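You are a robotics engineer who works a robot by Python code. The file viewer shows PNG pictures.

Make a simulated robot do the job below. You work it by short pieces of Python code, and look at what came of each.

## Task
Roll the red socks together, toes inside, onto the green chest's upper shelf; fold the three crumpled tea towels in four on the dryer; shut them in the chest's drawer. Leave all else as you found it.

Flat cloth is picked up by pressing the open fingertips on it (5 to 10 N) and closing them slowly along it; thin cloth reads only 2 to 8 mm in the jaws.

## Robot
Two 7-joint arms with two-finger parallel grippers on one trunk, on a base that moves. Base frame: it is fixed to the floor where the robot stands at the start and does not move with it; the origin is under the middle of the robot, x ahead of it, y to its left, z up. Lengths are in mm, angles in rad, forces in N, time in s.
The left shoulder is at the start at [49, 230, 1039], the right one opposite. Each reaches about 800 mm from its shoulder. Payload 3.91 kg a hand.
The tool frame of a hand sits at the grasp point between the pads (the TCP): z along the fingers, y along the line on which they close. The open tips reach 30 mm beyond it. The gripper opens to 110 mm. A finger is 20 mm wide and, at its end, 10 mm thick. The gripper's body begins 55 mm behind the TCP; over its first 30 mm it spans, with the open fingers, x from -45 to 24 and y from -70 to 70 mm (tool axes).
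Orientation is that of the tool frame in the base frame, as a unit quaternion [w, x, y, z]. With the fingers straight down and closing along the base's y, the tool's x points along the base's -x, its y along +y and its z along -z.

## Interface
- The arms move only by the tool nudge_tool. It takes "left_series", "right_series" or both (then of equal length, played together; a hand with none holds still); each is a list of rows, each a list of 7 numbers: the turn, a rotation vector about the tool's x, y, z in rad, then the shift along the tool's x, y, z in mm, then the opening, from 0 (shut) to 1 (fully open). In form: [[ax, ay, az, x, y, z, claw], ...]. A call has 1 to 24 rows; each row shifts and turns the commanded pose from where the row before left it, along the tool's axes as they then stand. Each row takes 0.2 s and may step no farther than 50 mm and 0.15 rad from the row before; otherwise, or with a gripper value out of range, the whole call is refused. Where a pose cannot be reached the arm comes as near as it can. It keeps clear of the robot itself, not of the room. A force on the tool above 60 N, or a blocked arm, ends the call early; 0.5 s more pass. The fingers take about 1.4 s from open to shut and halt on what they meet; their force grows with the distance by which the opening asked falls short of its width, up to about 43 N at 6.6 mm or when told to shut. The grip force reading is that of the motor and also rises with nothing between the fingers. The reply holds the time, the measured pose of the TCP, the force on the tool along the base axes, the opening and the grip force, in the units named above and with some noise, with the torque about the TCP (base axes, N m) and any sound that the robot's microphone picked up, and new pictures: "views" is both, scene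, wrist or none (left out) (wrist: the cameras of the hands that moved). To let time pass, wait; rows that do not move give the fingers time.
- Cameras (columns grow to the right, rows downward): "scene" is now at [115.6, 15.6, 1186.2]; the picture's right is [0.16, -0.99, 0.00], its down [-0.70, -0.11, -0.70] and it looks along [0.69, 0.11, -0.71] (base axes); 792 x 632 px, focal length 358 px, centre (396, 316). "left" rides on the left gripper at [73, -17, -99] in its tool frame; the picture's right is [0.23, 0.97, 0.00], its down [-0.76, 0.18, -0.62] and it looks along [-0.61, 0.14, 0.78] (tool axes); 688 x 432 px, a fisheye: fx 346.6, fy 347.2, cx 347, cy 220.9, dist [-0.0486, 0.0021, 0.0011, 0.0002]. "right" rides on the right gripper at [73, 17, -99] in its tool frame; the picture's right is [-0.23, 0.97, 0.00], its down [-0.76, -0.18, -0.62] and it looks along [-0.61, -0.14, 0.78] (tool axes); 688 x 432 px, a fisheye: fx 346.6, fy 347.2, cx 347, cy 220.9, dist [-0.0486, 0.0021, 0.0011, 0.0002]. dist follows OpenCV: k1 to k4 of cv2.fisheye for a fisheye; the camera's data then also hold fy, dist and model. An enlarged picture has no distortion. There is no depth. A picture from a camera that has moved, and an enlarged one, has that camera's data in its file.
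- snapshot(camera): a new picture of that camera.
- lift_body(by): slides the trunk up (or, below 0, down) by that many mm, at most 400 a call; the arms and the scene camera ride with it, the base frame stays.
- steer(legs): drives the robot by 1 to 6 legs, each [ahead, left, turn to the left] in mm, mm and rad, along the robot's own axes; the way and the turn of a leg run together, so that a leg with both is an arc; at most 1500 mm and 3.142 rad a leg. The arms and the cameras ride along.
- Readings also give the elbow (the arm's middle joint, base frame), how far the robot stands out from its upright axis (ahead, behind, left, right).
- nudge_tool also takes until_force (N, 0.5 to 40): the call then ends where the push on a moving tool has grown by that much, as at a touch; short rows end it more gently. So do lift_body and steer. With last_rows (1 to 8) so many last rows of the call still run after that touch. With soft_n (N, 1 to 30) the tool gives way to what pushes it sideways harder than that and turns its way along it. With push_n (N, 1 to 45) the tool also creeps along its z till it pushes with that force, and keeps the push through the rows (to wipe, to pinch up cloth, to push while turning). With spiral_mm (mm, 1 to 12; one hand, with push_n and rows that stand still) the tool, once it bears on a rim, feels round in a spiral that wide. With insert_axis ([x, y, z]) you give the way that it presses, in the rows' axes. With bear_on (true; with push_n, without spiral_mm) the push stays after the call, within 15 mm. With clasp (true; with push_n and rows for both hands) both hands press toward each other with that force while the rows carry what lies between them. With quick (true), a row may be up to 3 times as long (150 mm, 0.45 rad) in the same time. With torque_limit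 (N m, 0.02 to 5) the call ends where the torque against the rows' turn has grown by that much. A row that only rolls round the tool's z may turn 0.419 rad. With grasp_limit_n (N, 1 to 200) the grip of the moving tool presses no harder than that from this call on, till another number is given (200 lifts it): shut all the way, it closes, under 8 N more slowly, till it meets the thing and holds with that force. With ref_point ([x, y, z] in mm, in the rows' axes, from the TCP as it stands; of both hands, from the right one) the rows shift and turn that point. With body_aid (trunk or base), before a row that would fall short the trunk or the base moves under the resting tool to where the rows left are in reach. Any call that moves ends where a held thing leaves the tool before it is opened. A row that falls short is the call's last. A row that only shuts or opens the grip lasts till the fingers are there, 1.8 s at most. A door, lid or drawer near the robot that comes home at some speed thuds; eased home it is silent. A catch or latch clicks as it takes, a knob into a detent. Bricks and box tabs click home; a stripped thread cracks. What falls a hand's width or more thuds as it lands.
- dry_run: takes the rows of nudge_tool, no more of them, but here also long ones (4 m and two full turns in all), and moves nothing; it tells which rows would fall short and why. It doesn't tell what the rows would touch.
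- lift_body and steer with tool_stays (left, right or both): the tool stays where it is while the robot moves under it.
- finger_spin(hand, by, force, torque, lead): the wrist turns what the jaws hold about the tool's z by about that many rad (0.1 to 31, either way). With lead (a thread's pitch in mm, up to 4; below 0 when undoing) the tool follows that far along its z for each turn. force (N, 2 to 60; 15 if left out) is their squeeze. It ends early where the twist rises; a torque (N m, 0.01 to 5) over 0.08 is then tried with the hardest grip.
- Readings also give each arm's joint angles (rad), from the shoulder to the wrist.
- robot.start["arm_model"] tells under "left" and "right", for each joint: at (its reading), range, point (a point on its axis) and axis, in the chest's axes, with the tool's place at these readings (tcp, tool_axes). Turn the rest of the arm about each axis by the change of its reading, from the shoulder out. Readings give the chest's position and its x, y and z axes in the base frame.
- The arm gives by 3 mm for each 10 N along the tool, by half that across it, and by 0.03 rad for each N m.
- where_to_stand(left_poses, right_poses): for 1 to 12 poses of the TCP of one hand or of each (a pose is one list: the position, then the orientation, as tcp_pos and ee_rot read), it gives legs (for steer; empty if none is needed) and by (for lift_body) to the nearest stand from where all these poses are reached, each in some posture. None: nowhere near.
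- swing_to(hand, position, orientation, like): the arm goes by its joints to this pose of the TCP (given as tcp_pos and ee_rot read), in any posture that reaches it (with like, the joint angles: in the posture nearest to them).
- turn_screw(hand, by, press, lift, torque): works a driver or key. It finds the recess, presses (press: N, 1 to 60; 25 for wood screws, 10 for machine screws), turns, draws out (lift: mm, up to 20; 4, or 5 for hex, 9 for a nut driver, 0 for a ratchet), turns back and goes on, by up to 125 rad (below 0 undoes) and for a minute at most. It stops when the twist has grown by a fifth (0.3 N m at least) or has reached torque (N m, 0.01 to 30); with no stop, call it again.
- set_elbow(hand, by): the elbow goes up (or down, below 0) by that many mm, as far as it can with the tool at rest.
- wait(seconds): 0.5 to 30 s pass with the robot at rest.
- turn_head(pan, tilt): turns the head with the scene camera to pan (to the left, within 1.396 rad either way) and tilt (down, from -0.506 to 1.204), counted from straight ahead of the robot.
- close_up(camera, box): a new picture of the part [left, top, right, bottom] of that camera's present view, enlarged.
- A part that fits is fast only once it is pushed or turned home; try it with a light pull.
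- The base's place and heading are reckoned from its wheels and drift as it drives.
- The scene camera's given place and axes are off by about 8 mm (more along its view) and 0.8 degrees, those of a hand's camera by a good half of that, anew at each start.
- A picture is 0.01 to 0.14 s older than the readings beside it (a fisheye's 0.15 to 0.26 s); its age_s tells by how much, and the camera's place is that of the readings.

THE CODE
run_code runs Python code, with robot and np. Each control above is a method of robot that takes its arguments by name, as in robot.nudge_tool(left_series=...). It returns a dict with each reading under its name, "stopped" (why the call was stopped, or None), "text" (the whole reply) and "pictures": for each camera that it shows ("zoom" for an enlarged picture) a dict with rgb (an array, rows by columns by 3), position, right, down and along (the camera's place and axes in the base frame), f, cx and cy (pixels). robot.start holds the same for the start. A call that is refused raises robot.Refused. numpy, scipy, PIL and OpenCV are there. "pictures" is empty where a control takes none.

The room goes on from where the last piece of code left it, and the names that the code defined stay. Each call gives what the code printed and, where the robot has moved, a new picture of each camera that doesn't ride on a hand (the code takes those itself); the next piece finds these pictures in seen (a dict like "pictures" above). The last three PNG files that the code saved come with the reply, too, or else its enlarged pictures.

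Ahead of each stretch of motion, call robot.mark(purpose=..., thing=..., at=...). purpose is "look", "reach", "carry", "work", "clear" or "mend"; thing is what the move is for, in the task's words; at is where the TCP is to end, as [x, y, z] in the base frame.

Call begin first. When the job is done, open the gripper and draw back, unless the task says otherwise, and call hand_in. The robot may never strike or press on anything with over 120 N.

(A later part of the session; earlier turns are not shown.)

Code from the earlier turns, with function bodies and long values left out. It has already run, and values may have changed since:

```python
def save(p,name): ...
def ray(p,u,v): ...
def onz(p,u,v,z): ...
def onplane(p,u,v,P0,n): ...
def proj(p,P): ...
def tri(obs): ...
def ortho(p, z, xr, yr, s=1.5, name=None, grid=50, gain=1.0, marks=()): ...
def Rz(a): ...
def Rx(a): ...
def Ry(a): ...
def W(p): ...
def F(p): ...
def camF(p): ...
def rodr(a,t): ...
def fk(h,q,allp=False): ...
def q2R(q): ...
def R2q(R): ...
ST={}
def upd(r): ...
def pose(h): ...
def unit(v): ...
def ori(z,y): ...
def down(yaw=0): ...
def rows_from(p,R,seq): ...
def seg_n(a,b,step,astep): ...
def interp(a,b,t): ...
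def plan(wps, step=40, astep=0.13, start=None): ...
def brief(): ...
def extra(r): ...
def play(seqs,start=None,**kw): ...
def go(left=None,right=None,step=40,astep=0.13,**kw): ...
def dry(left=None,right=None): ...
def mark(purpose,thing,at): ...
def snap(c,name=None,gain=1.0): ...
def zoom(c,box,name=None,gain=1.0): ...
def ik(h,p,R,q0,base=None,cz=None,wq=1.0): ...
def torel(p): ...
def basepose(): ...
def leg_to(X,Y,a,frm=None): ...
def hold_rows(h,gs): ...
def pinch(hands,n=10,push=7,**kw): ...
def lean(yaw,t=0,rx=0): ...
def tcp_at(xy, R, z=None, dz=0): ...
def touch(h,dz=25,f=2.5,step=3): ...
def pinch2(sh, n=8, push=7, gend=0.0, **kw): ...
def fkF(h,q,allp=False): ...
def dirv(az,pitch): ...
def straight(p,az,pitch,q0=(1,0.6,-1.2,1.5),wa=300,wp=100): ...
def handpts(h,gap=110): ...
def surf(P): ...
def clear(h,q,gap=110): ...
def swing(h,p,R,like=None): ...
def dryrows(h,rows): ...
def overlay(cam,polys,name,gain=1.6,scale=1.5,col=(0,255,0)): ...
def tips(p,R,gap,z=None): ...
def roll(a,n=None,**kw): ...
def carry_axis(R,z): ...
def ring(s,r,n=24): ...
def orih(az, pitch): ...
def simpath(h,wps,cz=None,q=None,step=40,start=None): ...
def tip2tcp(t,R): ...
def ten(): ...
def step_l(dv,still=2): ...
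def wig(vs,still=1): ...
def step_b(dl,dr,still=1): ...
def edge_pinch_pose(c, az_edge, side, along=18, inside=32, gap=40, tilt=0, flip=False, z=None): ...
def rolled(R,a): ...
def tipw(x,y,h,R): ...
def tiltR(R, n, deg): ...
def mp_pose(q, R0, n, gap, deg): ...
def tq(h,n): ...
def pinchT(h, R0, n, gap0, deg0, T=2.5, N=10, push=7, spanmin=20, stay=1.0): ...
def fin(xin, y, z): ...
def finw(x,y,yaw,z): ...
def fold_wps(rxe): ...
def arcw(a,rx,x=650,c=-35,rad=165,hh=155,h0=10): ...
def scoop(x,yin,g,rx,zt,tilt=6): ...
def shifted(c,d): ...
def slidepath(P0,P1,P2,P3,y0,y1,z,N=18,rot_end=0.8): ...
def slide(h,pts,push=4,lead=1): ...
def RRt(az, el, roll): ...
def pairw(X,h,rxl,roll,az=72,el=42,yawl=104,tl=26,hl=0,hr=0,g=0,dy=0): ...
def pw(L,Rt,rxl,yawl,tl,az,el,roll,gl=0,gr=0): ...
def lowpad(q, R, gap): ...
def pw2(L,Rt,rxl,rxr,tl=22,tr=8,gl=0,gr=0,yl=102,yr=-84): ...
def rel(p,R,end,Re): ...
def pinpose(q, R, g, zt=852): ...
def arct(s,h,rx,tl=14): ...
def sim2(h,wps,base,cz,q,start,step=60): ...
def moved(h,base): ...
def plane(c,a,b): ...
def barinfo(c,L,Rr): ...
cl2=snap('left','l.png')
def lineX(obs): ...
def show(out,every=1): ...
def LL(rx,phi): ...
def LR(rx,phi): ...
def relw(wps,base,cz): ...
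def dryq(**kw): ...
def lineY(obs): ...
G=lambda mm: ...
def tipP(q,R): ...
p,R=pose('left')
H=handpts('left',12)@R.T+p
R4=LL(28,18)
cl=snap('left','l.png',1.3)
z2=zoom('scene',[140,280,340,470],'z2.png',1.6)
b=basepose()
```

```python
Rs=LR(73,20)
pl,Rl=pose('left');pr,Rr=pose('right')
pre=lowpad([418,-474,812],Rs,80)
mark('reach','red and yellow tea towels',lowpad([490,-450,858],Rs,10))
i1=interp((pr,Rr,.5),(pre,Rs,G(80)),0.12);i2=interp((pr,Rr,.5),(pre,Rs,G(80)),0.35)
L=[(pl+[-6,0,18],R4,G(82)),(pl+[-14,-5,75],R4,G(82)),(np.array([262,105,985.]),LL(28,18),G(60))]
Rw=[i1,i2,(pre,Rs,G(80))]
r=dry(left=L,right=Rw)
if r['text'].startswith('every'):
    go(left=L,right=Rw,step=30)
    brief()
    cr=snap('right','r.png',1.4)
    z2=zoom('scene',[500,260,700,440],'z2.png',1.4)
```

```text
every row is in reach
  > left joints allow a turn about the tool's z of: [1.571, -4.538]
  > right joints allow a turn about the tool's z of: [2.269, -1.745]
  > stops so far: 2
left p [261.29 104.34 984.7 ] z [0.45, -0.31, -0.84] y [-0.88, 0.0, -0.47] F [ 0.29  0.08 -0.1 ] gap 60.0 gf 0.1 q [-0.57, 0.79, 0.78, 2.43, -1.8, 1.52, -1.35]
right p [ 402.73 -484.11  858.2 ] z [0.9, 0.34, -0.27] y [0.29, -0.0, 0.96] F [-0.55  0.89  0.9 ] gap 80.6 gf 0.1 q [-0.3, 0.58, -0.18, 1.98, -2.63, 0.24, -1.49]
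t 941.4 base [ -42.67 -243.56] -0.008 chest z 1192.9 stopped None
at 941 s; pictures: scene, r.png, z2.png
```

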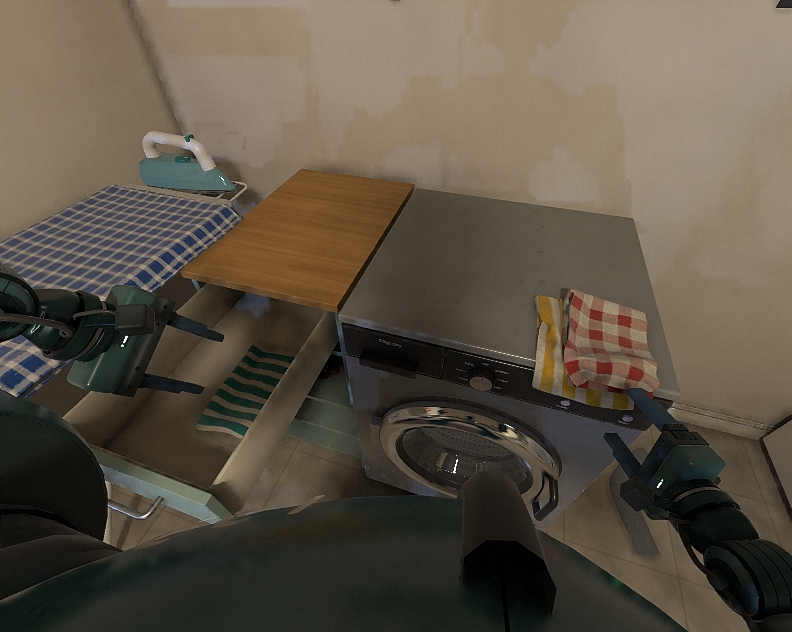

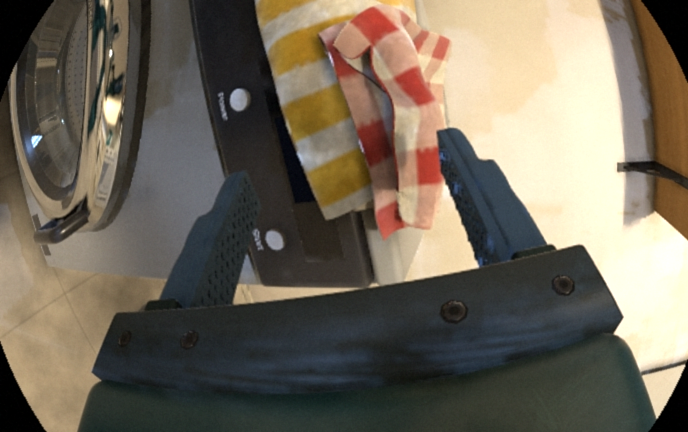

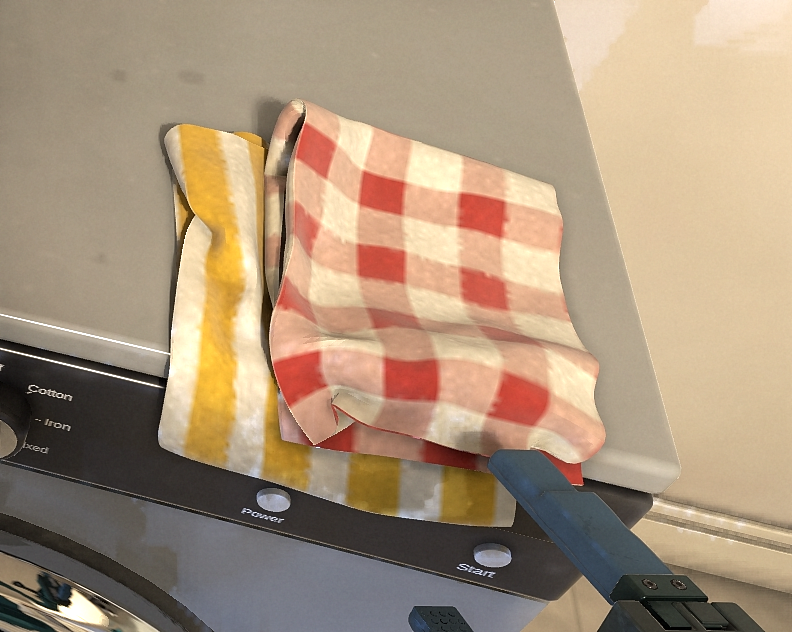

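```python
for n,a,b_ in [('yel -Y corner',(326,219),(512,526)),('red low -Y',(384,239),(582,484)),('red low +Y',(320,33),(282,438)),('power',(239,99),(273,498)),('start',(274,240),(492,553)),('red top +Y corner',(333,45),(315,444))]:
    print(n,tri([(cr,*a),(z2,*b_)]))
def curve_tri(c1,P1,c2,P2,n=60):
    def dens(P):
        P=np.array(P,float);s=np.r_[0,np.cumsum(np.linalg.norm(np.diff(P,axis=0),axis=1))];t=np.linspace(0,s[-1],n)
        return np.c_[np.interp(t,s,P[:,0]),np.interp(t,s,P[:,1])]
    B=dens(P2);out=[]
    for u,v in P1:
        best=min((tri([(c1,u,v),(c2,*w)]) for w in B),key=lambda x:x[1][0]);out.append(best);print(np.round(best[0]),round(best[1][0],1))
print('yellow fold');curve_tri(cr,[(262,35),(280,100),(300,160),(326,219)],z2,[(160,440),(250,480),(350,505),(430,522),(512,526)])
print('red lower edge');curve_tri(cr,[(335,75),(355,125),(372,180),(384,239)],z2,[(282,438),(350,450),(470,470),(582,484)])
z3=zoom('right',[230,0,490,260],'z3.png',1.2)
```

```text
yel -Y corner (array([ 470.75, -508.35,  811.67]), [0.5801511864317194, 0.5801511864315398])
red low -Y (array([ 479.47, -526.36,  842.37]), [1.6027262233916852, 1.6027262233918076])
red low +Y (array([ 474.76, -399.77,  832.79]), [0.8045490793004748, 0.8045490793004443])
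power (array([ 496.61, -420.9 ,  751.78]), [0.9540155610457698, 0.9540155610458997])
start (array([ 502.39, -533.02,  743.3 ]), [0.5331702854554224, 0.5331702854555034])
red top +Y corner (array([ 468.36, -410.87,  841.52]), [0.3518958714372697, 0.3518958714373717])
yellow fold
[ 475. -388.  796.] 0.1
[ 468. -433.  802.] 0.2
[ 464. -470.  809.] 0.4
[ 471. -508.  812.] 0.6
red lower edge
[ 473. -427.  837.] 0.3
[ 471. -457.  843.] 0.1
[ 473. -489.  845.] 0.2
[ 479. -526.  842.] 1.6
at 941 s; pictures: z3.png
```

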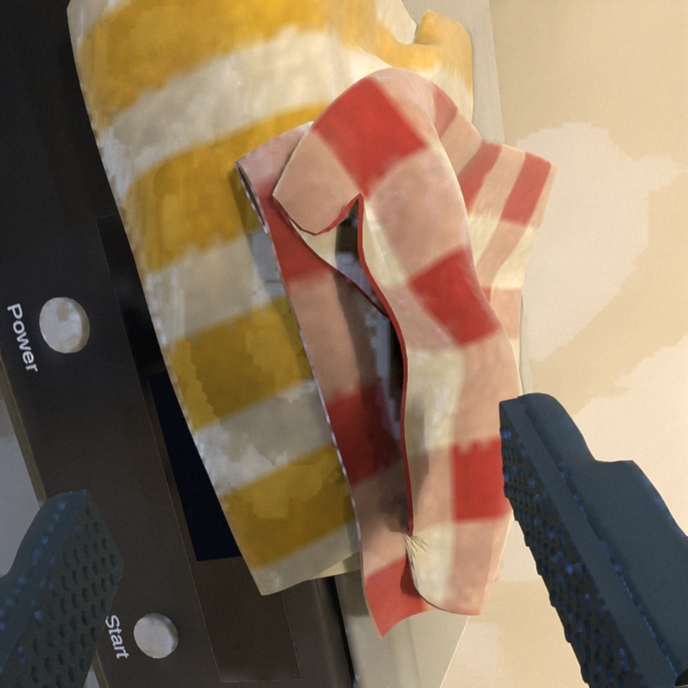

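```python
def scoop(rx,phi=20):
    Rg=LR(rx,phi)
    P=[(450,-462,793,110),(489,-448,791,110),(485,-449,800,110),(478,-451,810,110),(471,-453,822,104),(466,-455,836,96),(464,-456,850,88),(468,-455,860,80)]
    return [(lowpad([x,y,z],Rg,g),Rg,G(g)) for x,y,z,g in P]
b=basepose()
for cz_ in (1193,1150,1110):
    for rx in (76,80,84,88):
        print(cz_,rx,dryq(right=relw(scoop(rx),b,cz_)))
for rx in (76,84):
    p_,R_,g_=scoop(rx)[1];H=handpts('right',110)@R_.T+p_;print(np.round(H[np.argsort(-H[:,0])[:4]]),np.round(H[H[:,2].argmin()]))
print('door', tri([(cr,45,235),(camF(seen['scene']),541,513)]))
```

```text
1193 76 every row is in reach
1193 80 every row is in reach
1193 84 every row is in reach
1193 88 every row is in reach
1150 76 every row is in reach
1150 80 every row is in reach
1150 84 every row is in reach
1150 88 every row is in reach
1110 76 every row is in reach
1110 80 every row is in reach
1110 84 every row is in reach
1110 88 every row is in reach
[[ 521. -457.  907.]
 [ 515. -439.  908.]
 [ 490. -457.  780.]
 [ 483. -439.  782.]] [ 490. -457.  780.]
[[ 505. -457.  910.]
 [ 498. -439.  911.]
 [ 491. -457.  781.]
 [ 485. -439.  781.]] [ 491. -457.  781.]
door (array([ 417.72, -476.38,  406.31]), [0.1561883860495574, 0.15618838604959154])
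at 941 s; pictures: scene
```

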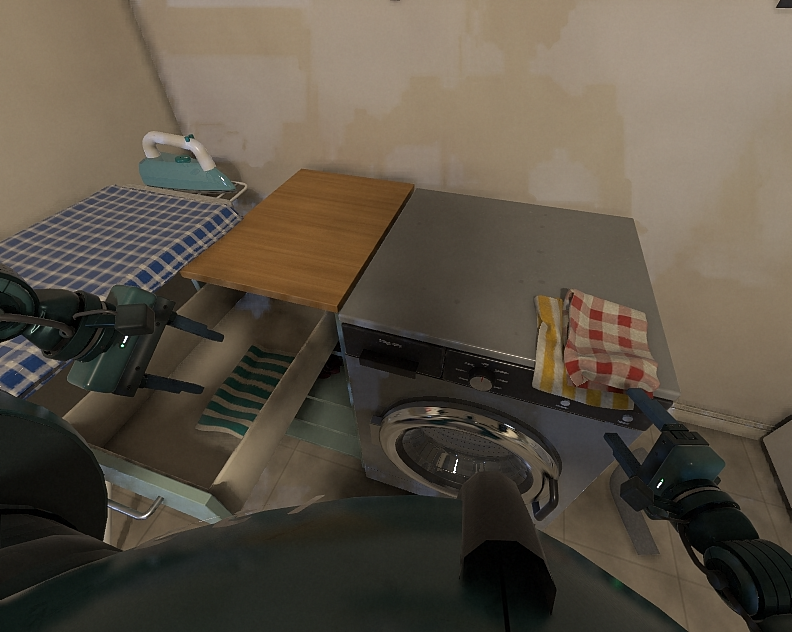

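```python
Rs=LR(86,20)
P=[(440,-466,795,110),(490,-448,793,110),(486,-449,803,110),(479,-451,812,110),(472,-453,823,106),(467,-455,836,98),(465,-456,848,90)]
wps=[(lowpad([x,y,z],Rs,g),Rs,G(g)) for x,y,z,g in P]
r=dry(right=wps)
if r['text'].startswith('every'):
    go(right=wps[:1],step=15,astep=0.08)
    go(right=wps[1:],step=13)
    brief()
    cr=snap('right','r.png',1.3)
    z2=zoom('scene',[500,260,700,440],'z2.png',1.4)
```

```text
every row is in reach
  > right joints allow a turn about the tool's z of: [5.236, -1.571]
  > stops so far: 2
  > right joints allow a turn about the tool's z of: [2.793, -1.571]
  > stops so far: 2
left p [261.27 104.44 984.5 ] z [0.45, -0.31, -0.84] y [-0.88, 0.0, -0.47] F [ 0.26  0.17 -0.1 ] gap 60.0 gf 0.0 q [-0.57, 0.79, 0.78, 2.43, -1.81, 1.51, -1.35]
right p [ 440.1  -465.91  894.8 ] z [0.94, 0.35, -0.07] y [0.07, 0.0, 1.0] F [-0.77  0.93  0.7 ] gap 90.2 gf 0.0 q [-0.18, 0.5, -0.22, 1.9, -2.44, 0.09, -1.81]
t 944.6 base [ -42.67 -243.56] -0.008 chest z 1193.2 stopped None
at 945 s; pictures: scene, r.png, z2.png
```

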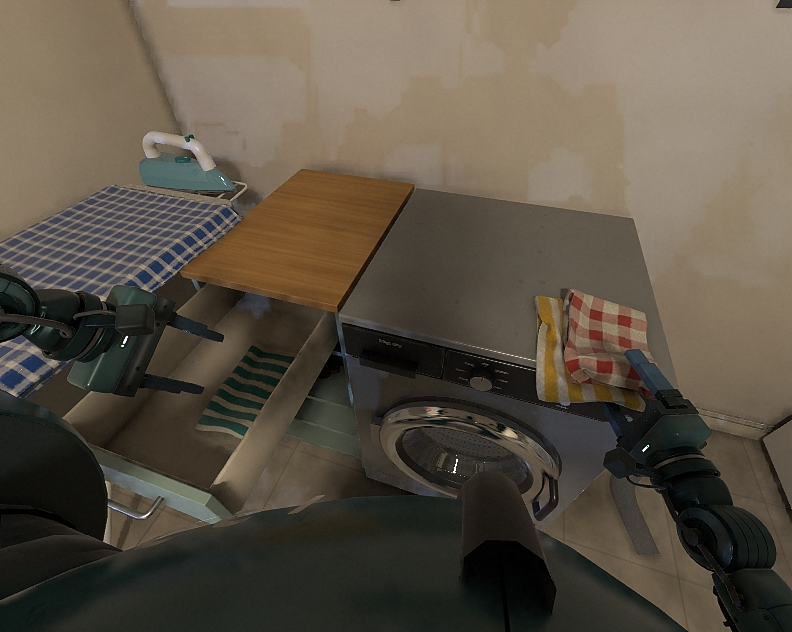

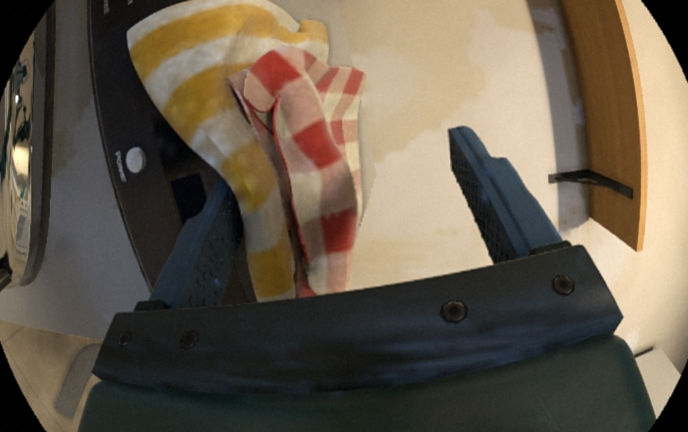

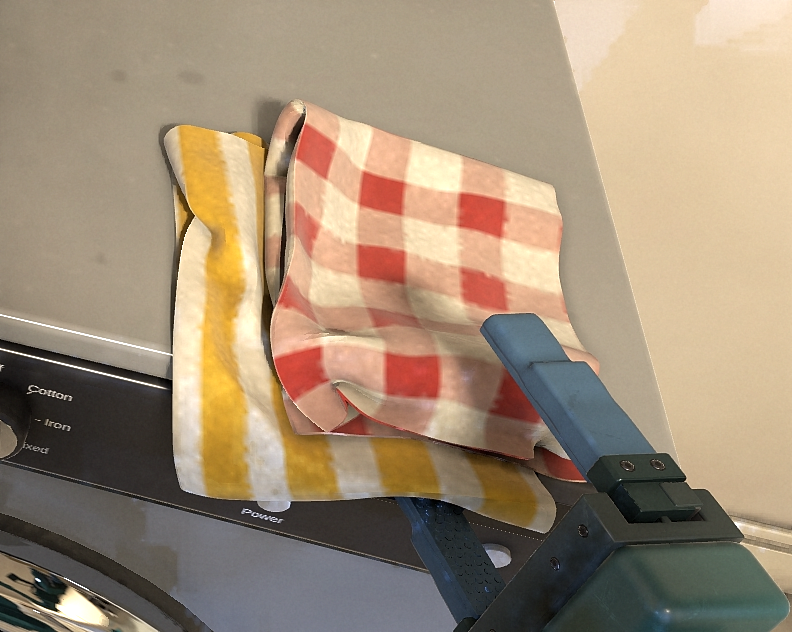

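```python
print('yellow fold');curve_tri(cr,[(150,95),(200,160),(238,205),(248,260),(257,298)],z2,[(180,492),(260,500),(340,498),(400,496),(450,503),(500,520),(545,533)])
print('red top edge');curve_tri(cr,[(276,110),(280,150),(292,200),(302,250)],z2,[(338,383),(370,405),(410,428),(470,446),(530,458)])
print('red low corner',tri([(cr,226,78),(z2,297,433)]))
p,R=pose('right');print('lower tip',p+R@[0,-45,30])
print([np.round(onz(z2,u,v,865)).tolist() for u,v in[(300,100),(555,187),(600,360),(272,340),(170,128),(180,300)]])
```

```text
yellow fold
[ 450. -397.  816.] 0.1
[ 450. -434.  835.] 0.3
[ 445. -456.  851.] 0.4
[ 448. -481.  845.] 0.0
[ 448. -501.  843.] 0.4
red top edge
[ 487. -421.  861.] 0.0
[ 474. -440.  863.] 0.2
[ 468. -463.  865.] 0.0
[ 471. -489.  862.] 0.2
red low corner (array([ 467.21, -400.56,  847.9 ]), [0.08322863991134777, 0.08322863991109412])
lower tip [ 465.05 -455.64  847.93]
[[690.0, -405.0, 865.0], [655.0, -532.0, 865.0], [537.0, -532.0, 865.0], [505.0, -385.0, 865.0], [645.0, -335.0, 865.0], [518.0, -343.0, 865.0]]
at 945 s; pictures: none, as the robot has not moved
```

```python
P=[(476,-455,856,84),(490,-454,865,72),(505,-453,868,56)]
wps=[(lowpad([x,y,z],Rs,g),Rs,G(g)) for x,y,z,g in P]
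go(right=wps,step=9)
brief()
cr=snap('right','r.png',1.3)
z2=zoom('scene',[500,260,700,440],'z2.png',1.4)
```

```text
> right joints allow a turn about the tool's z of: [2.443, -1.571]
  > stops so far: 2
left p [261.27 104.44 984.5 ] z [0.45, -0.31, -0.84] y [-0.88, 0.0, -0.47] F [ 0.14  0.24 -0.1 ] gap 60.0 gf 0.0 q [-0.57, 0.79, 0.78, 2.43, -1.81, 1.51, -1.35]
right p [ 479.09 -463.84  897.6 ] z [0.94, 0.34, -0.07] y [0.07, 0.0, 1.0] F [-0.99  0.98  1.  ] gap 56.3 gf 0.1 q [-0.04, 0.48, -0.25, 1.8, -2.43, 0.12, -1.81]
t 946.2 base [ -42.67 -243.56] -0.008 chest z 1193.2 stopped None
at 947 s; pictures: scene, r.png, z2.png
```

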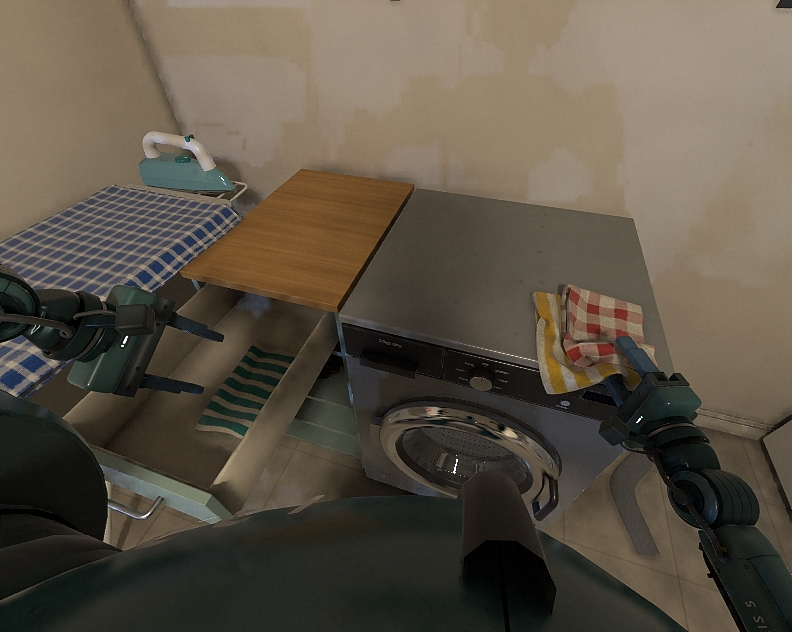

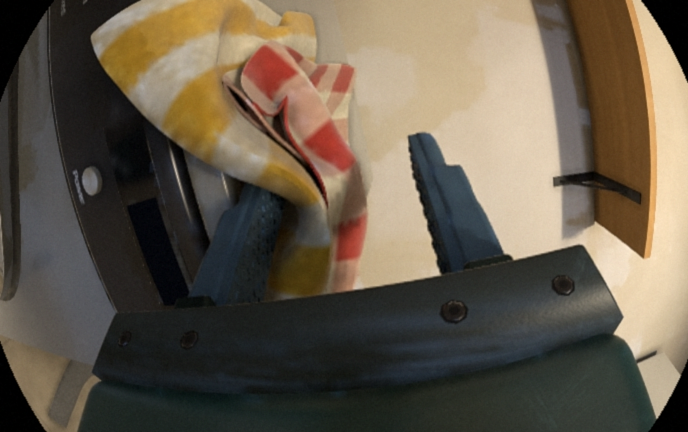

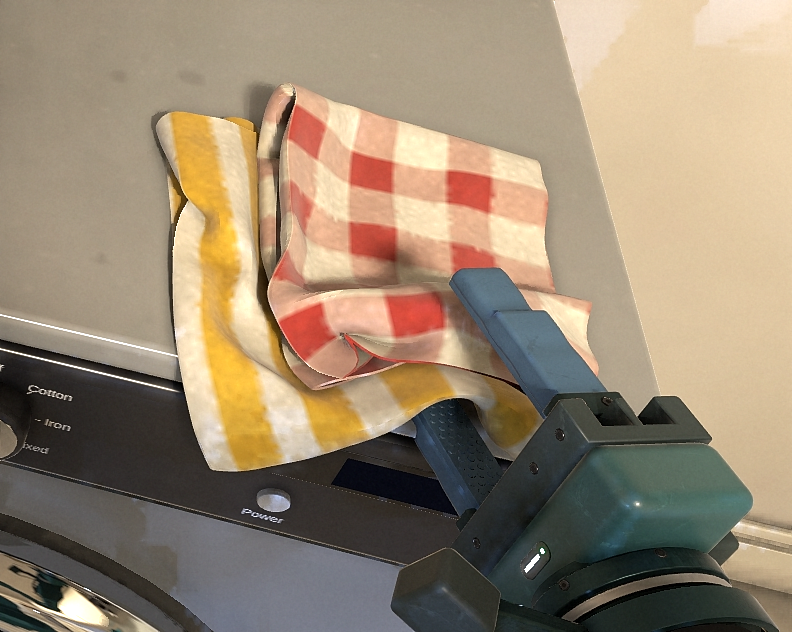

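```python
z3=zoom('right',[180,20,420,320],'z3.png',1.3)
z4=zoom('scene',[560,320,670,410],'z4.png',1.4)
print('yellow fold');curve_tri(cr,[(150,122),(200,158),(250,185),(290,203),(285,235),(270,280)],z2,[(210,470),(270,465),(330,450),(380,435),(410,418),(440,400),(468,400),(485,430),(515,460)])
print('red top edge');curve_tri(cr,[(285,110),(290,140),(310,165),(325,195),(329,230)],z2,[(345,337),(375,358),(420,362),(460,366),(490,373),(518,388)])
p,R=pose('right');print('lower tip',p+R@[0,-28,30],'upper',p+R@[0,28,30], cr['position'])
```

```text
yellow fold
[ 468. -411.  833.] 0.1
[ 472. -430.  849.] 0.5
[ 480. -446.  863.] 0.3
[ 482. -456.  876.] 0.3
[ 481. -469.  871.] 0.2
[ 470. -482.  865.] 0.3
red top edge
[ 499. -422.  878.] 0.1
[ 498. -434.  877.] 0.1
[ 494. -446.  884.] 0.1
[ 493. -459.  888.] 0.3
[ 493. -473.  886.] 0.1
lower tip [ 505.23 -453.71  867.63] upper [ 509.23 -453.57  923.49] [ 362.82 -427.93  923.1 ]
at 947 s; pictures: z3.png, z4.png
```

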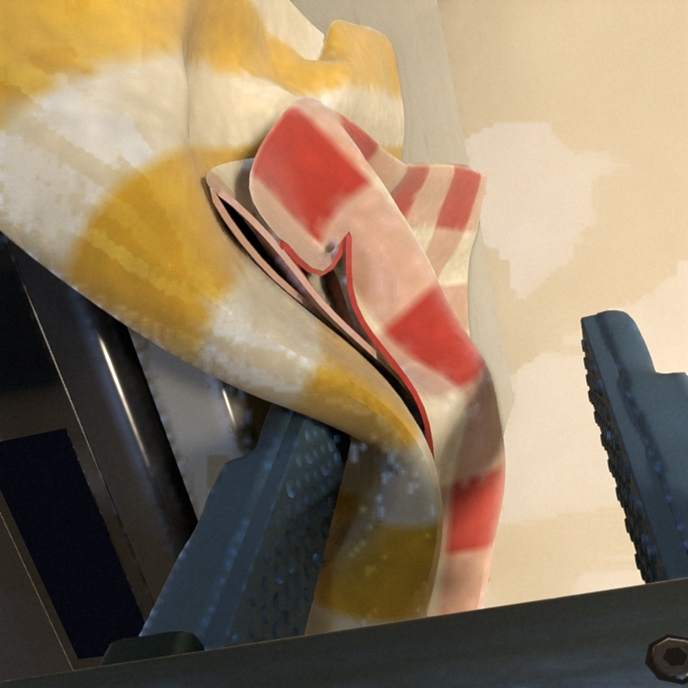

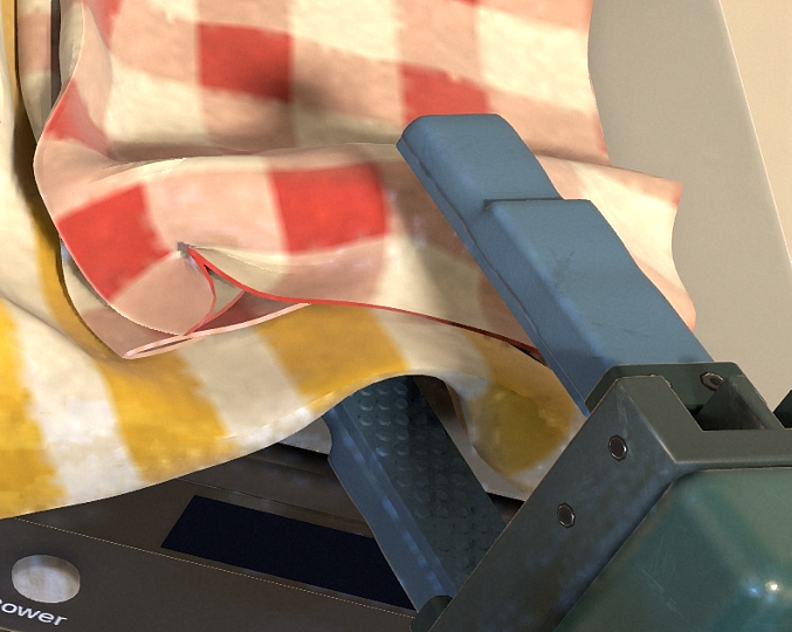

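```python
def up(rxm):
    P=[(496,-455,866,60,90),(487,-457,860,64,102),(486,-457,848,66,(102+rxm)/2),(486,-457,838,70,rxm)]
    return [(lowpad([x,y,z],LR(rx,20),g),LR(rx,20),G(g)) for x,y,z,g,rx in P]
b=basepose()
for cz_ in (1193,1150,1100,1050):
    for rxm in (120,130,138):
        print(cz_,rxm,dryq(right=relw(up(rxm),b,cz_)))
for w in up(130):
    H=handpts('right',w[2]*110)@w[1].T+w[0];low=H[H[:,2]<856];print(np.round(low[np.argmax(low[:,0])]),np.round(H[H[:,2].argmin()]))
out=sim2('right',up(130),b,1100,np.array(ST['right_joint angles']),(pose('right')[0]-[0,0,93],pose('right')[1],.5));show(out,3)
```

```text
1193 120 every row is in reach
1193 130 every row is in reach
1193 138 every row is in reach
1150 120 every row is in reach
1150 130 every row is in reach
1150 138 every row is in reach
1100 120 every row is in reach
1100 130 every row is in reach
1100 138 every row is in reach
1050 120 every row is in reach
1050 130 every row is in reach
1050 138 every row is in reach
[ 432. -526.  824.] [ 432. -526.  824.]
[ 492. -466.  851.] [ 359. -482.  792.]
[ 493. -466.  841.] [ 377. -482.  752.]
[ 495. -466.  833.] [ 403. -482.  720.]
[ 473. -465.  850.] [-0.06  0.46 -0.17  1.92 -2.46  0.22 -1.79] err 0.0 marg 0.40 elb [   7. -608.  820.]
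[ 453. -467.  885.] [-0.11  0.55 -0.22  1.95 -2.5  -0.09 -1.78] err 0.0 marg 0.36 elb [  -5. -631.  832.]
[ 444. -467.  856.] [-0.01  0.55 -0.41  1.62 -2.69 -0.72 -1.73] err 0.0 marg 0.17 elb [  19. -629.  831.]
[ 442. -467.  847.] [ 0.04  0.51 -0.45  1.48 -2.75 -0.91 -1.73] err 0.0 marg 0.11 elb [  33. -619.  826.]
at 947 s; pictures: scene
```

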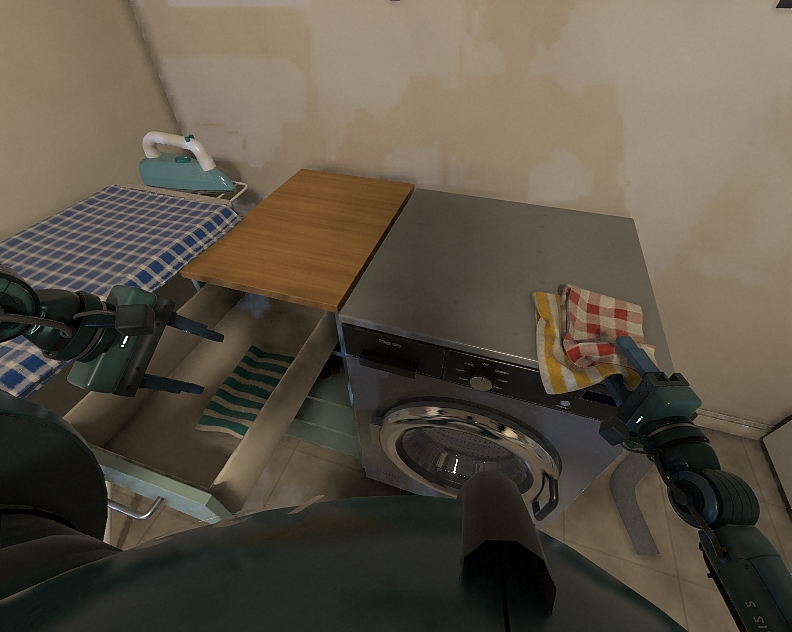

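```python
mark('mend','red and yellow tea towels',lowpad([487,-456,840],LR(128,20),70))
P=[(494,-455,866,60,88),(482,-458,860,64,98),(483,-458,848,66,114),(486,-457,838,70,128)]
wps=[(lowpad([x,y,z],LR(rx,20),g),LR(rx,20),G(g)) for x,y,z,g,rx in P]
go(right=wps,step=12,astep=0.08)
brief()
cr=snap('right','r.png',1.5)
z2=zoom('scene',[500,260,700,440],'z2.png',1.4)
```

```text
> right joints allow a turn about the tool's z of: [4.887, -1.222]
  > stops so far: 2
left p [261.36 104.46 984.5 ] z [0.45, -0.31, -0.84] y [-0.88, 0.0, -0.47] F [0.17 0.15 0.1 ] gap 60.0 gf 0.1 q [-0.57, 0.79, 0.78, 2.43, -1.8, 1.52, -1.35]
right p [ 442.58 -466.69  848.4 ] z [0.74, 0.34, 0.58] y [-0.62, 0.0, 0.78] F [-1.25  0.8   0.8 ] gap 68.4 gf 0.1 q [0.22, 0.5, -0.79, 1.07, -2.55, -1.23, -1.8]
t 949.6 base [ -42.67 -243.56] -0.008 chest z 1193.0 stopped None
at 950 s; pictures: scene, r.png, z2.png
```

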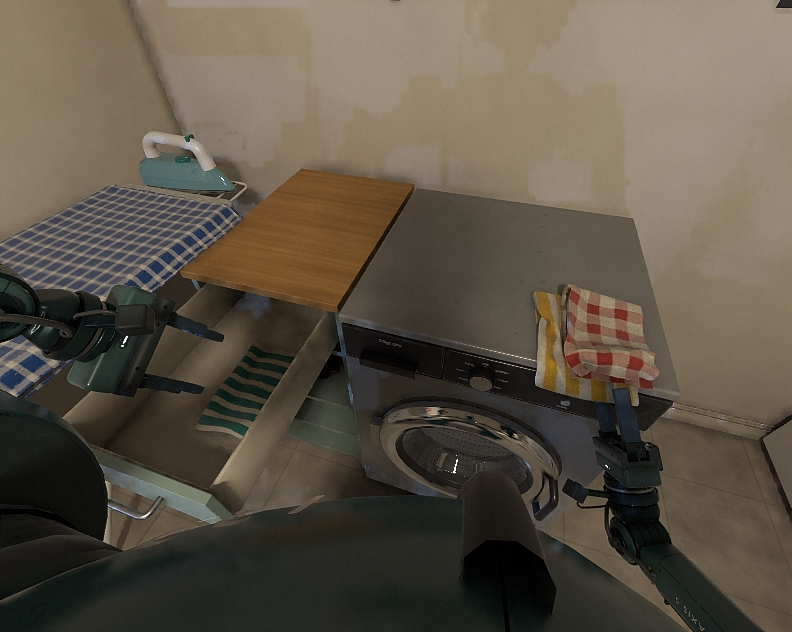

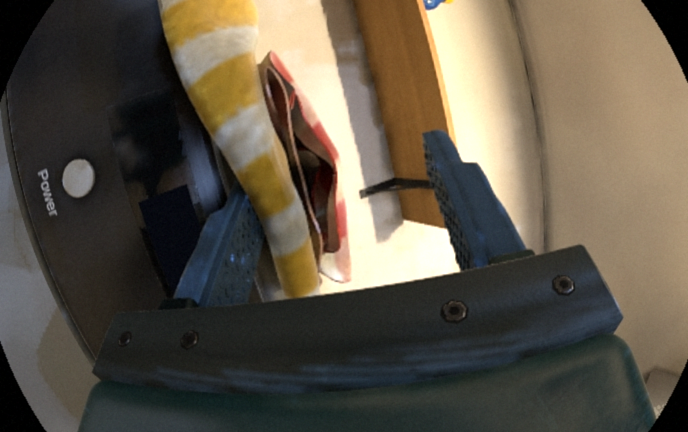

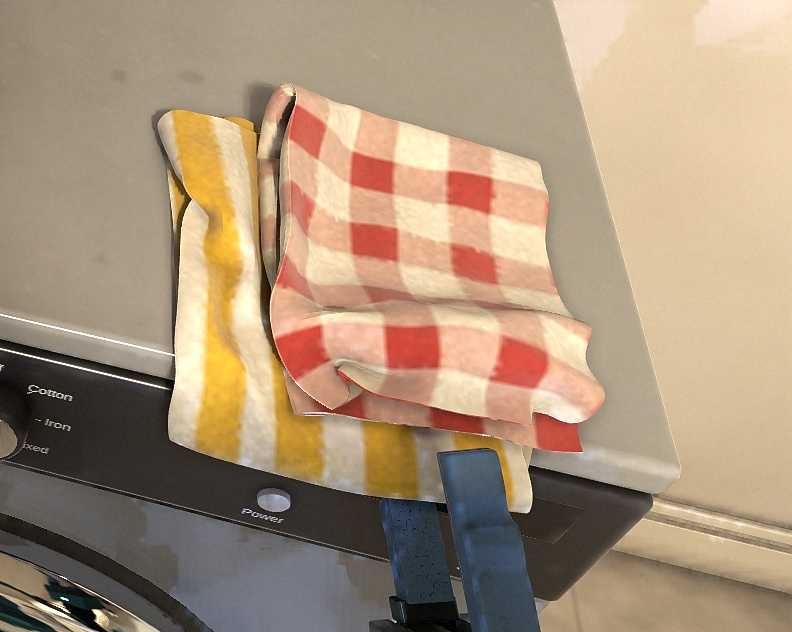

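```python
z3=zoom('right',[170,30,410,320],'z3.png',1.6)
print('yellow fold');curve_tri(cr,[(190,90),(215,140),(243,185),(265,235),(286,295)],z2,[(170,440),(250,467),(330,490),(400,499),(440,503),(530,513)])
print('red low edge');curve_tri(cr,[(285,100),(293,150),(308,205),(320,245)],z2,[(295,413),(360,418),(430,427),(500,438),(582,452)])
print('red top edge');curve_tri(cr,[(330,165),(335,200),(337,245)],z2,[(338,370),(370,391),(420,404),(470,413),(530,424)])
p,R=pose('right');print('lower tip',p+R@[0,-34,30],'upper',p+R@[0,34,30], cr['position'])
```

```text
yellow fold
[ 469. -407.  810.] 0.5
[ 465. -429.  815.] 0.2
[ 464. -449.  820.] 0.5
[ 465. -470.  823.] 0.0
[ 468. -499.  825.] 0.3
red low edge
[ 479. -420.  852.] 0.1
[ 483. -443.  852.] 0.4
[ 485. -470.  853.] 0.1
[ 486. -492.  855.] 0.3
red top edge
[ 483. -455.  869.] 0.0
[ 485. -472.  868.] 0.2
[ 488. -495.  865.] 0.8
lower tip [ 485.83 -456.62  839.22] upper [ 443.61 -456.29  892.52] [ 339.51 -430.97  788.6 ]
at 950 s; pictures: z3.png
```

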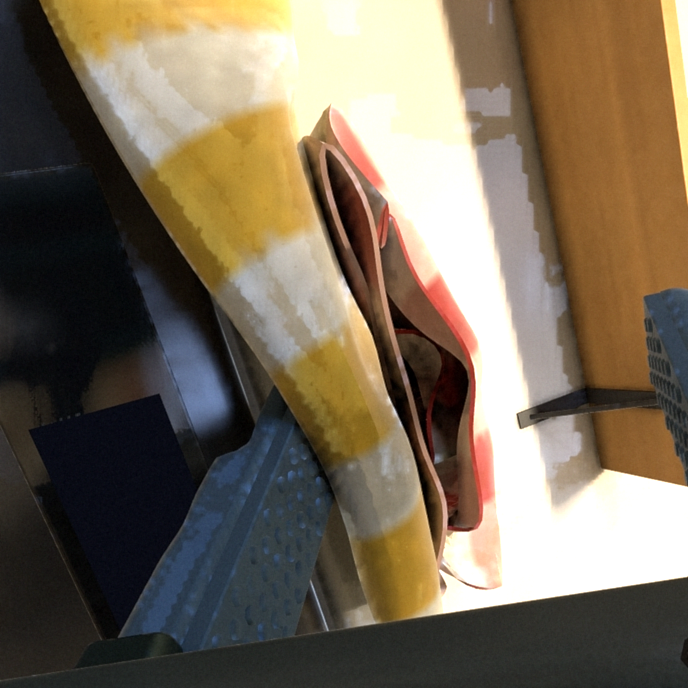

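```python
z4=zoom('right',[0,100,260,360],'z4.png',2.5)
z5=zoom('scene',[545,375,685,440],'z5.png',2.0)
print('power',tri([(cr,79,178),(z2,273,498)]))
```

```text
power (array([ 496.89, -422.48,  753.56]), [1.4381045706264648, 1.4381045706264608])
at 950 s; pictures: z4.png, z5.png
```

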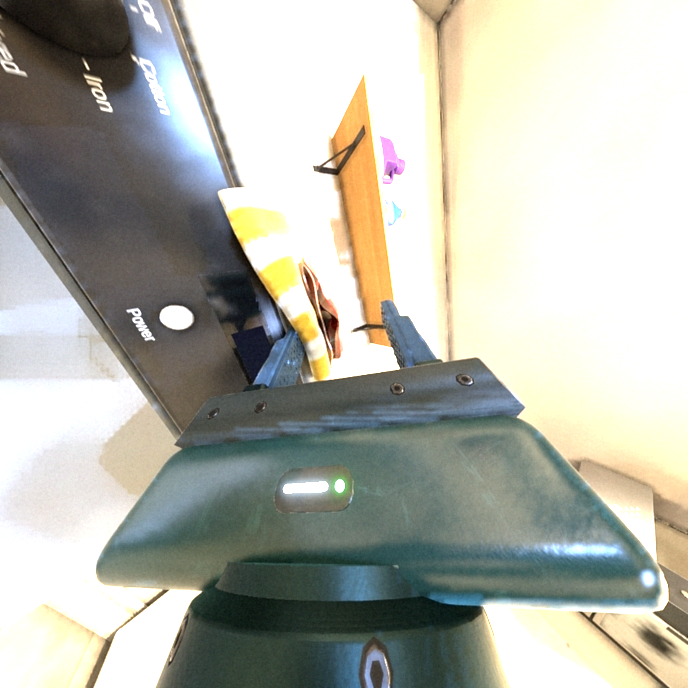

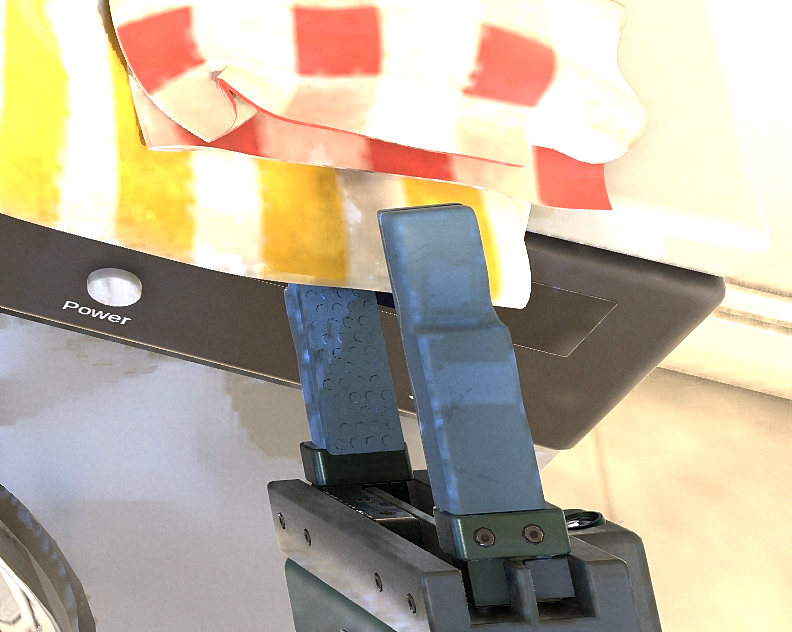

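```python
print('panel top',[np.round(onplane(z5,u,v,[501,0,0],[1,0,0]),1) for u,v in[(530,238),(715,283)]])
print('panel top back',[np.round(onplane(z5,u,v,[510,0,0],[1,0,0]),1) for u,v in[(530,231),(715,276)]])
print('grey edge',[np.round(onz(z2,u,v,851),1) for u,v in[(535,442),(665,468),(10,320),(165,350)]])
print('panel bottom',lineY([(cr,30,250),(cr,8,130),(cr,70,330),(z2,130,505),(z2,370,563),(z2,540,598)]))
print('display',[np.round(onplane(cr,u,v,[501,0,0],[1,0,0])) for u,v in[(187,185),(140,202)]])
```

```text
panel top [array([ 501. , -517.7,  818.4]), array([ 501. , -567.7,  817.1])]
panel top back [array([ 510. , -522.5,  810.7]), array([ 510. , -573.4,  809.3])]
grey edge [array([ 490.4, -503. ,  851. ]), array([ 492.1, -556.5,  851. ]), array([ 493.5, -265.9,  851. ]), array([ 496.3, -339.9,  851. ])]
panel bottom (array([495.34, 719.57]), array([ 2.12, -2.32,  0.31,  1.53,  0.91, -2.56]))
display [array([ 501., -445.,  803.]), array([ 501., -444.,  779.])]
at 950 s; pictures: none, as the robot has not moved
```

```python
mark('reach','red and yellow tea towels',lowpad([496,-457,867],LR(52,20),20))
def WP(P): return [(lowpad([x,y,z],LR(rx,20),g),LR(rx,20),G(g)) for x,y,z,g,rx in P]
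w1=WP([(489,-457,834,68,134),(490,-457,843,68,137),(490,-457,852,68,137)])
w2=WP([(489,-457,855,66,118),(490,-457,858,62,96),(492,-457,862,58,74),(496,-457,867,50,54)])
r=dry(right=w1+w2)
if r['text'].startswith('every'):
    go(right=w1,step=8,astep=0.06,until_force=5)
    print(ST['stopped'])
    if not ST['stopped']:
        go(right=w2,step=12,astep=0.1)
    brief()
    cr=snap('right','r.png',1.4)
    z2=zoom('scene',[500,260,700,440],'z2.png',1.4)
```

```text
every row is in reach
  > right joints allow a turn about the tool's z of: [4.887, -1.222]
  > stops so far: 2
  > stopped in row 3 (right hand): the force on the tool changed by as much as was asked; the commanded pose now lies on the row's line, as far along as the tool got
STOPPED stopped in row 3 (right hand): the force on the tool changed by as much as was asked; the commanded pose now lies on the row's line, as far along as the tool got
stopped in row 3 (right hand): the force on the tool changed by as much as was asked; the commanded pose now lies on the row's line, as far along as the tool got
left p [261.27 104.44 984.4 ] z [0.45, -0.31, -0.84] y [-0.88, 0.0, -0.47] F [ 0.15 -0.17 -0.1 ] gap 60.0 gf 0.0 q [-0.58, 0.79, 0.78, 2.43, -1.81, 1.51, -1.35]
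right p [ 443.71 -467.42  841.6 ] z [0.69, 0.34, 0.64] y [-0.68, -0.0, 0.74] F [-3.54  0.09  1.3 ] gap 68.1 gf 0.1 q [0.3, 0.46, -0.89, 0.91, -2.52, -1.39, -1.8]
t 950.7 base [ -42.67 -243.56] -0.008 chest z 1193.9 stopped stopped in row 3 (right hand): the force on the tool changed by as much as was asked; the commanded pose now lies on the row's line, as far along as the tool got
at 951 s; pictures: scene, r.png, z2.png
```

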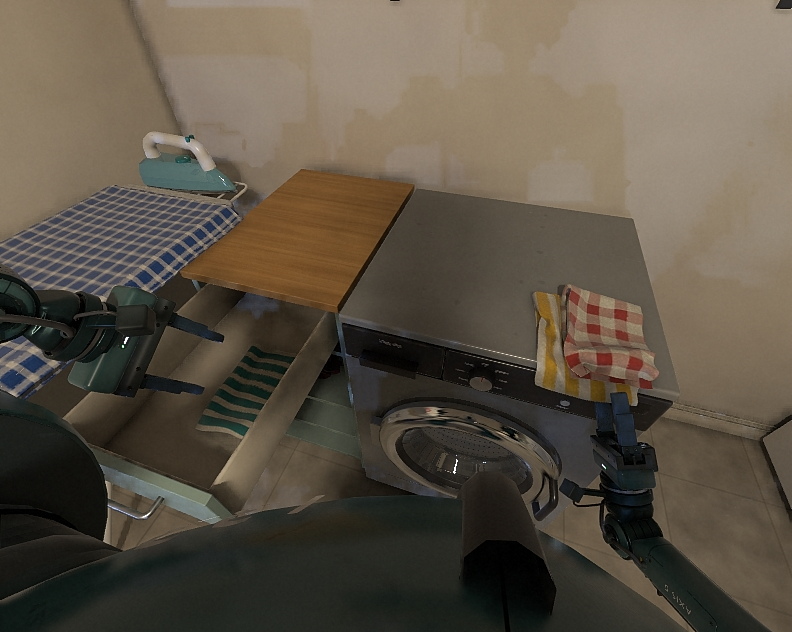

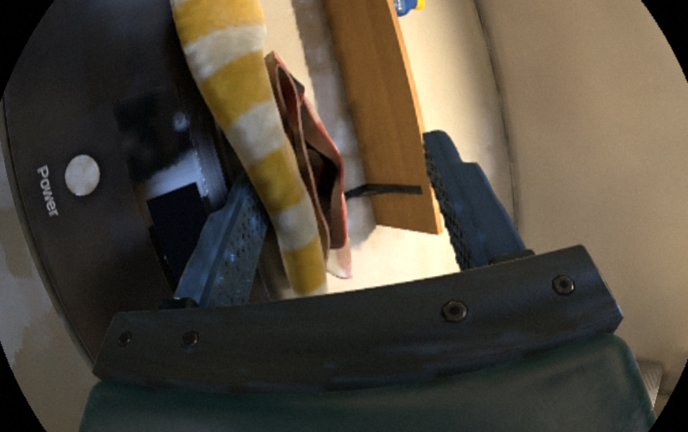

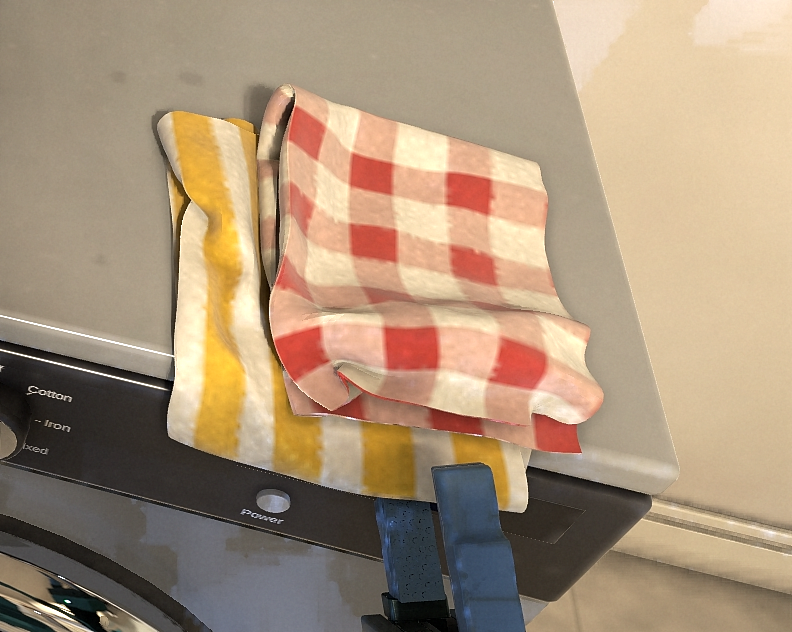

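```python
w1=WP([(485.5,-457,838,68,136),(485.5,-457,846,68,138),(486.5,-457,854,68,138)])
w2=WP([(487,-457,857,66,118),(488,-457,859,64,96),(490,-457,861,62,70),(493,-457,864,58,44)])
r=dry(right=w1+w2)
if r['text'].startswith('every'):
    go(right=w1+w2,step=12,astep=0.1)
    brief()
    cr=snap('right','r.png',1.4)
    z2=zoom('scene',[500,260,700,440],'z2.png',1.4)
```

```text
every row is in reach
  > right joints allow a turn about the tool's z of: [6.283, -0.524]
  > stops so far: 2
left p [261.25 104.12 984.6 ] z [0.45, -0.31, -0.84] y [-0.88, 0.0, -0.47] F [ 0.27 -0.24 -0.1 ] gap 60.0 gf 0.1 q [-0.57, 0.79, 0.78, 2.43, -1.8, 1.51, -1.35]
right p [ 494.61 -468.06  904.7 ] z [0.65, 0.34, -0.68] y [0.72, 0.0, 0.69] F [-0.13  0.48  0.3 ] gap 59.2 gf 0.2 q [1.72, 0.91, -2.3, 1.84, 0.42, -0.36, -3.03]
t 955.4 base [ -42.67 -243.56] -0.008 chest z 1192.9 stopped None
at 956 s; pictures: scene, r.png, z2.png
```

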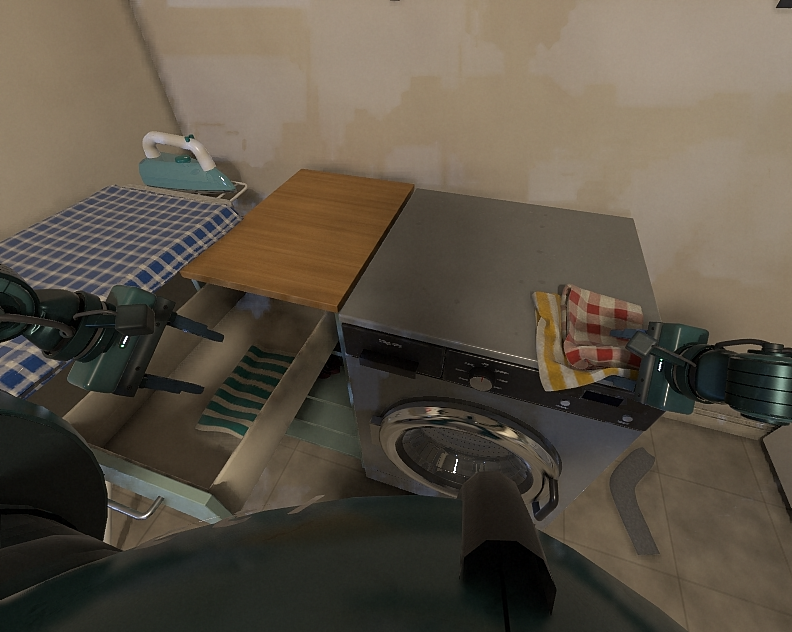

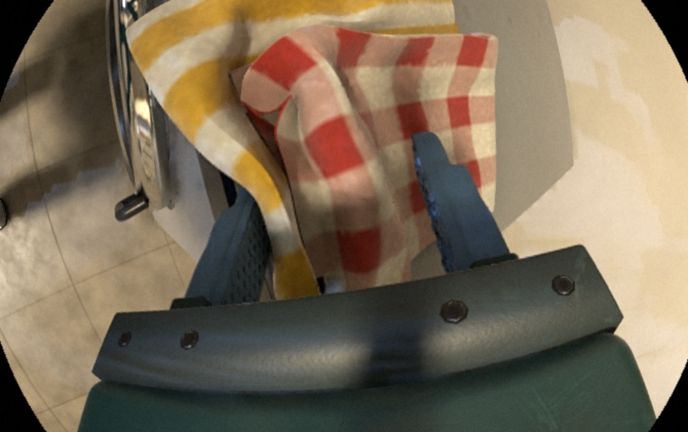

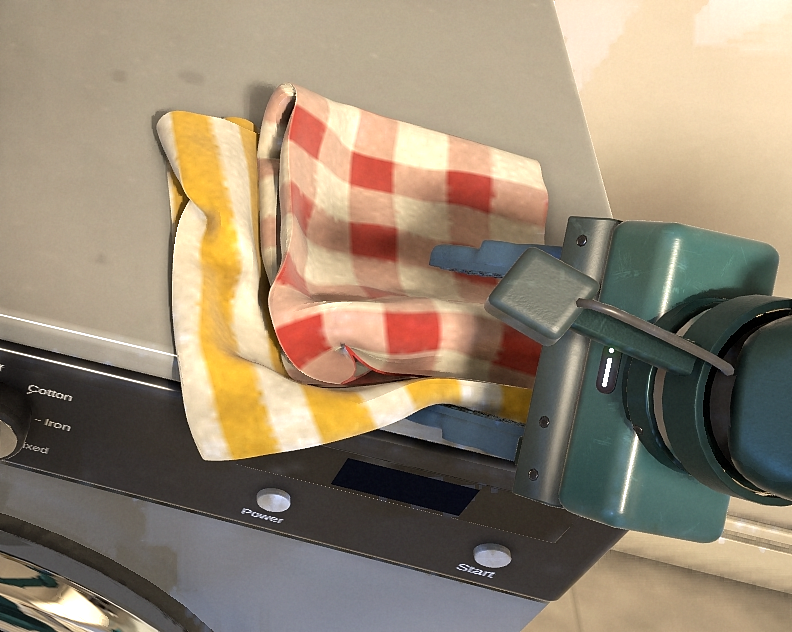

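```python
z3=zoom('right',[200,60,460,310],'z3.png',1.4)
z4=zoom('scene',[560,320,650,395],'z4.png',1.5)
p,R=pose('right')
print('yellow fold');o1=curve_tri(cr,[(200,150),(240,182),(262,210),(272,250)],z2,[(205,460),(270,452),(340,436),(390,420),(420,403),(450,402),(500,415)])
print('red top edge');o2=curve_tri(cr,[(276,130),(283,165),(293,205),(305,250)],z2,[(345,348),(370,368),(410,376),(460,380),(530,387)])
print('tips',p+R@[0,-29.6,30],p+R@[0,29.6,30])
for rx in (44,50,36):
    wps=[(tipP([498,-455,925],LR(rx,20)),LR(rx,20),0),(tipP([480,-450,1000],LR(rx,20)),LR(rx,20),0),(tipP([440,-430,1070],LR(rx,20)),LR(rx,20),0)]
    print(rx,dryq(right=wps))
```

```text
yellow fold
[ 448. -432.  911.] 0.1
[ 462. -445.  898.] 0.3
[ 471. -459.  887.] 0.4
[ 471. -473.  886.] 2.1
red top edge
[ 488. -433.  880.] 0.1
[ 484. -446.  887.] 0.0
[ 480. -460.  894.] 0.1
[ 476. -474.  902.] 0.2
tips [ 492.73 -457.97  863.83] [ 535.47 -457.73  904.79]
44 right hand would fall short: row 2, 3 (row 2: joint 3, 7 at its end (1 is at the shoulder); short by 28.0 mm and 0.0 rad; another posture of the arm r
50 right hand would fall short: row 3 (row 3: joint 3, 7 at its end (1 is at the shoulder); short by 42.0 mm and 0.0 rad; another posture of the arm reac
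36 right hand would fall short: row 1, 2, 3 (row 1: joint 3, 7 at its end (1 is at the shoulder); short by 12.0 mm and 0.035 rad; another posture of the
at 956 s; pictures: scene, z3.png, z4.png
```

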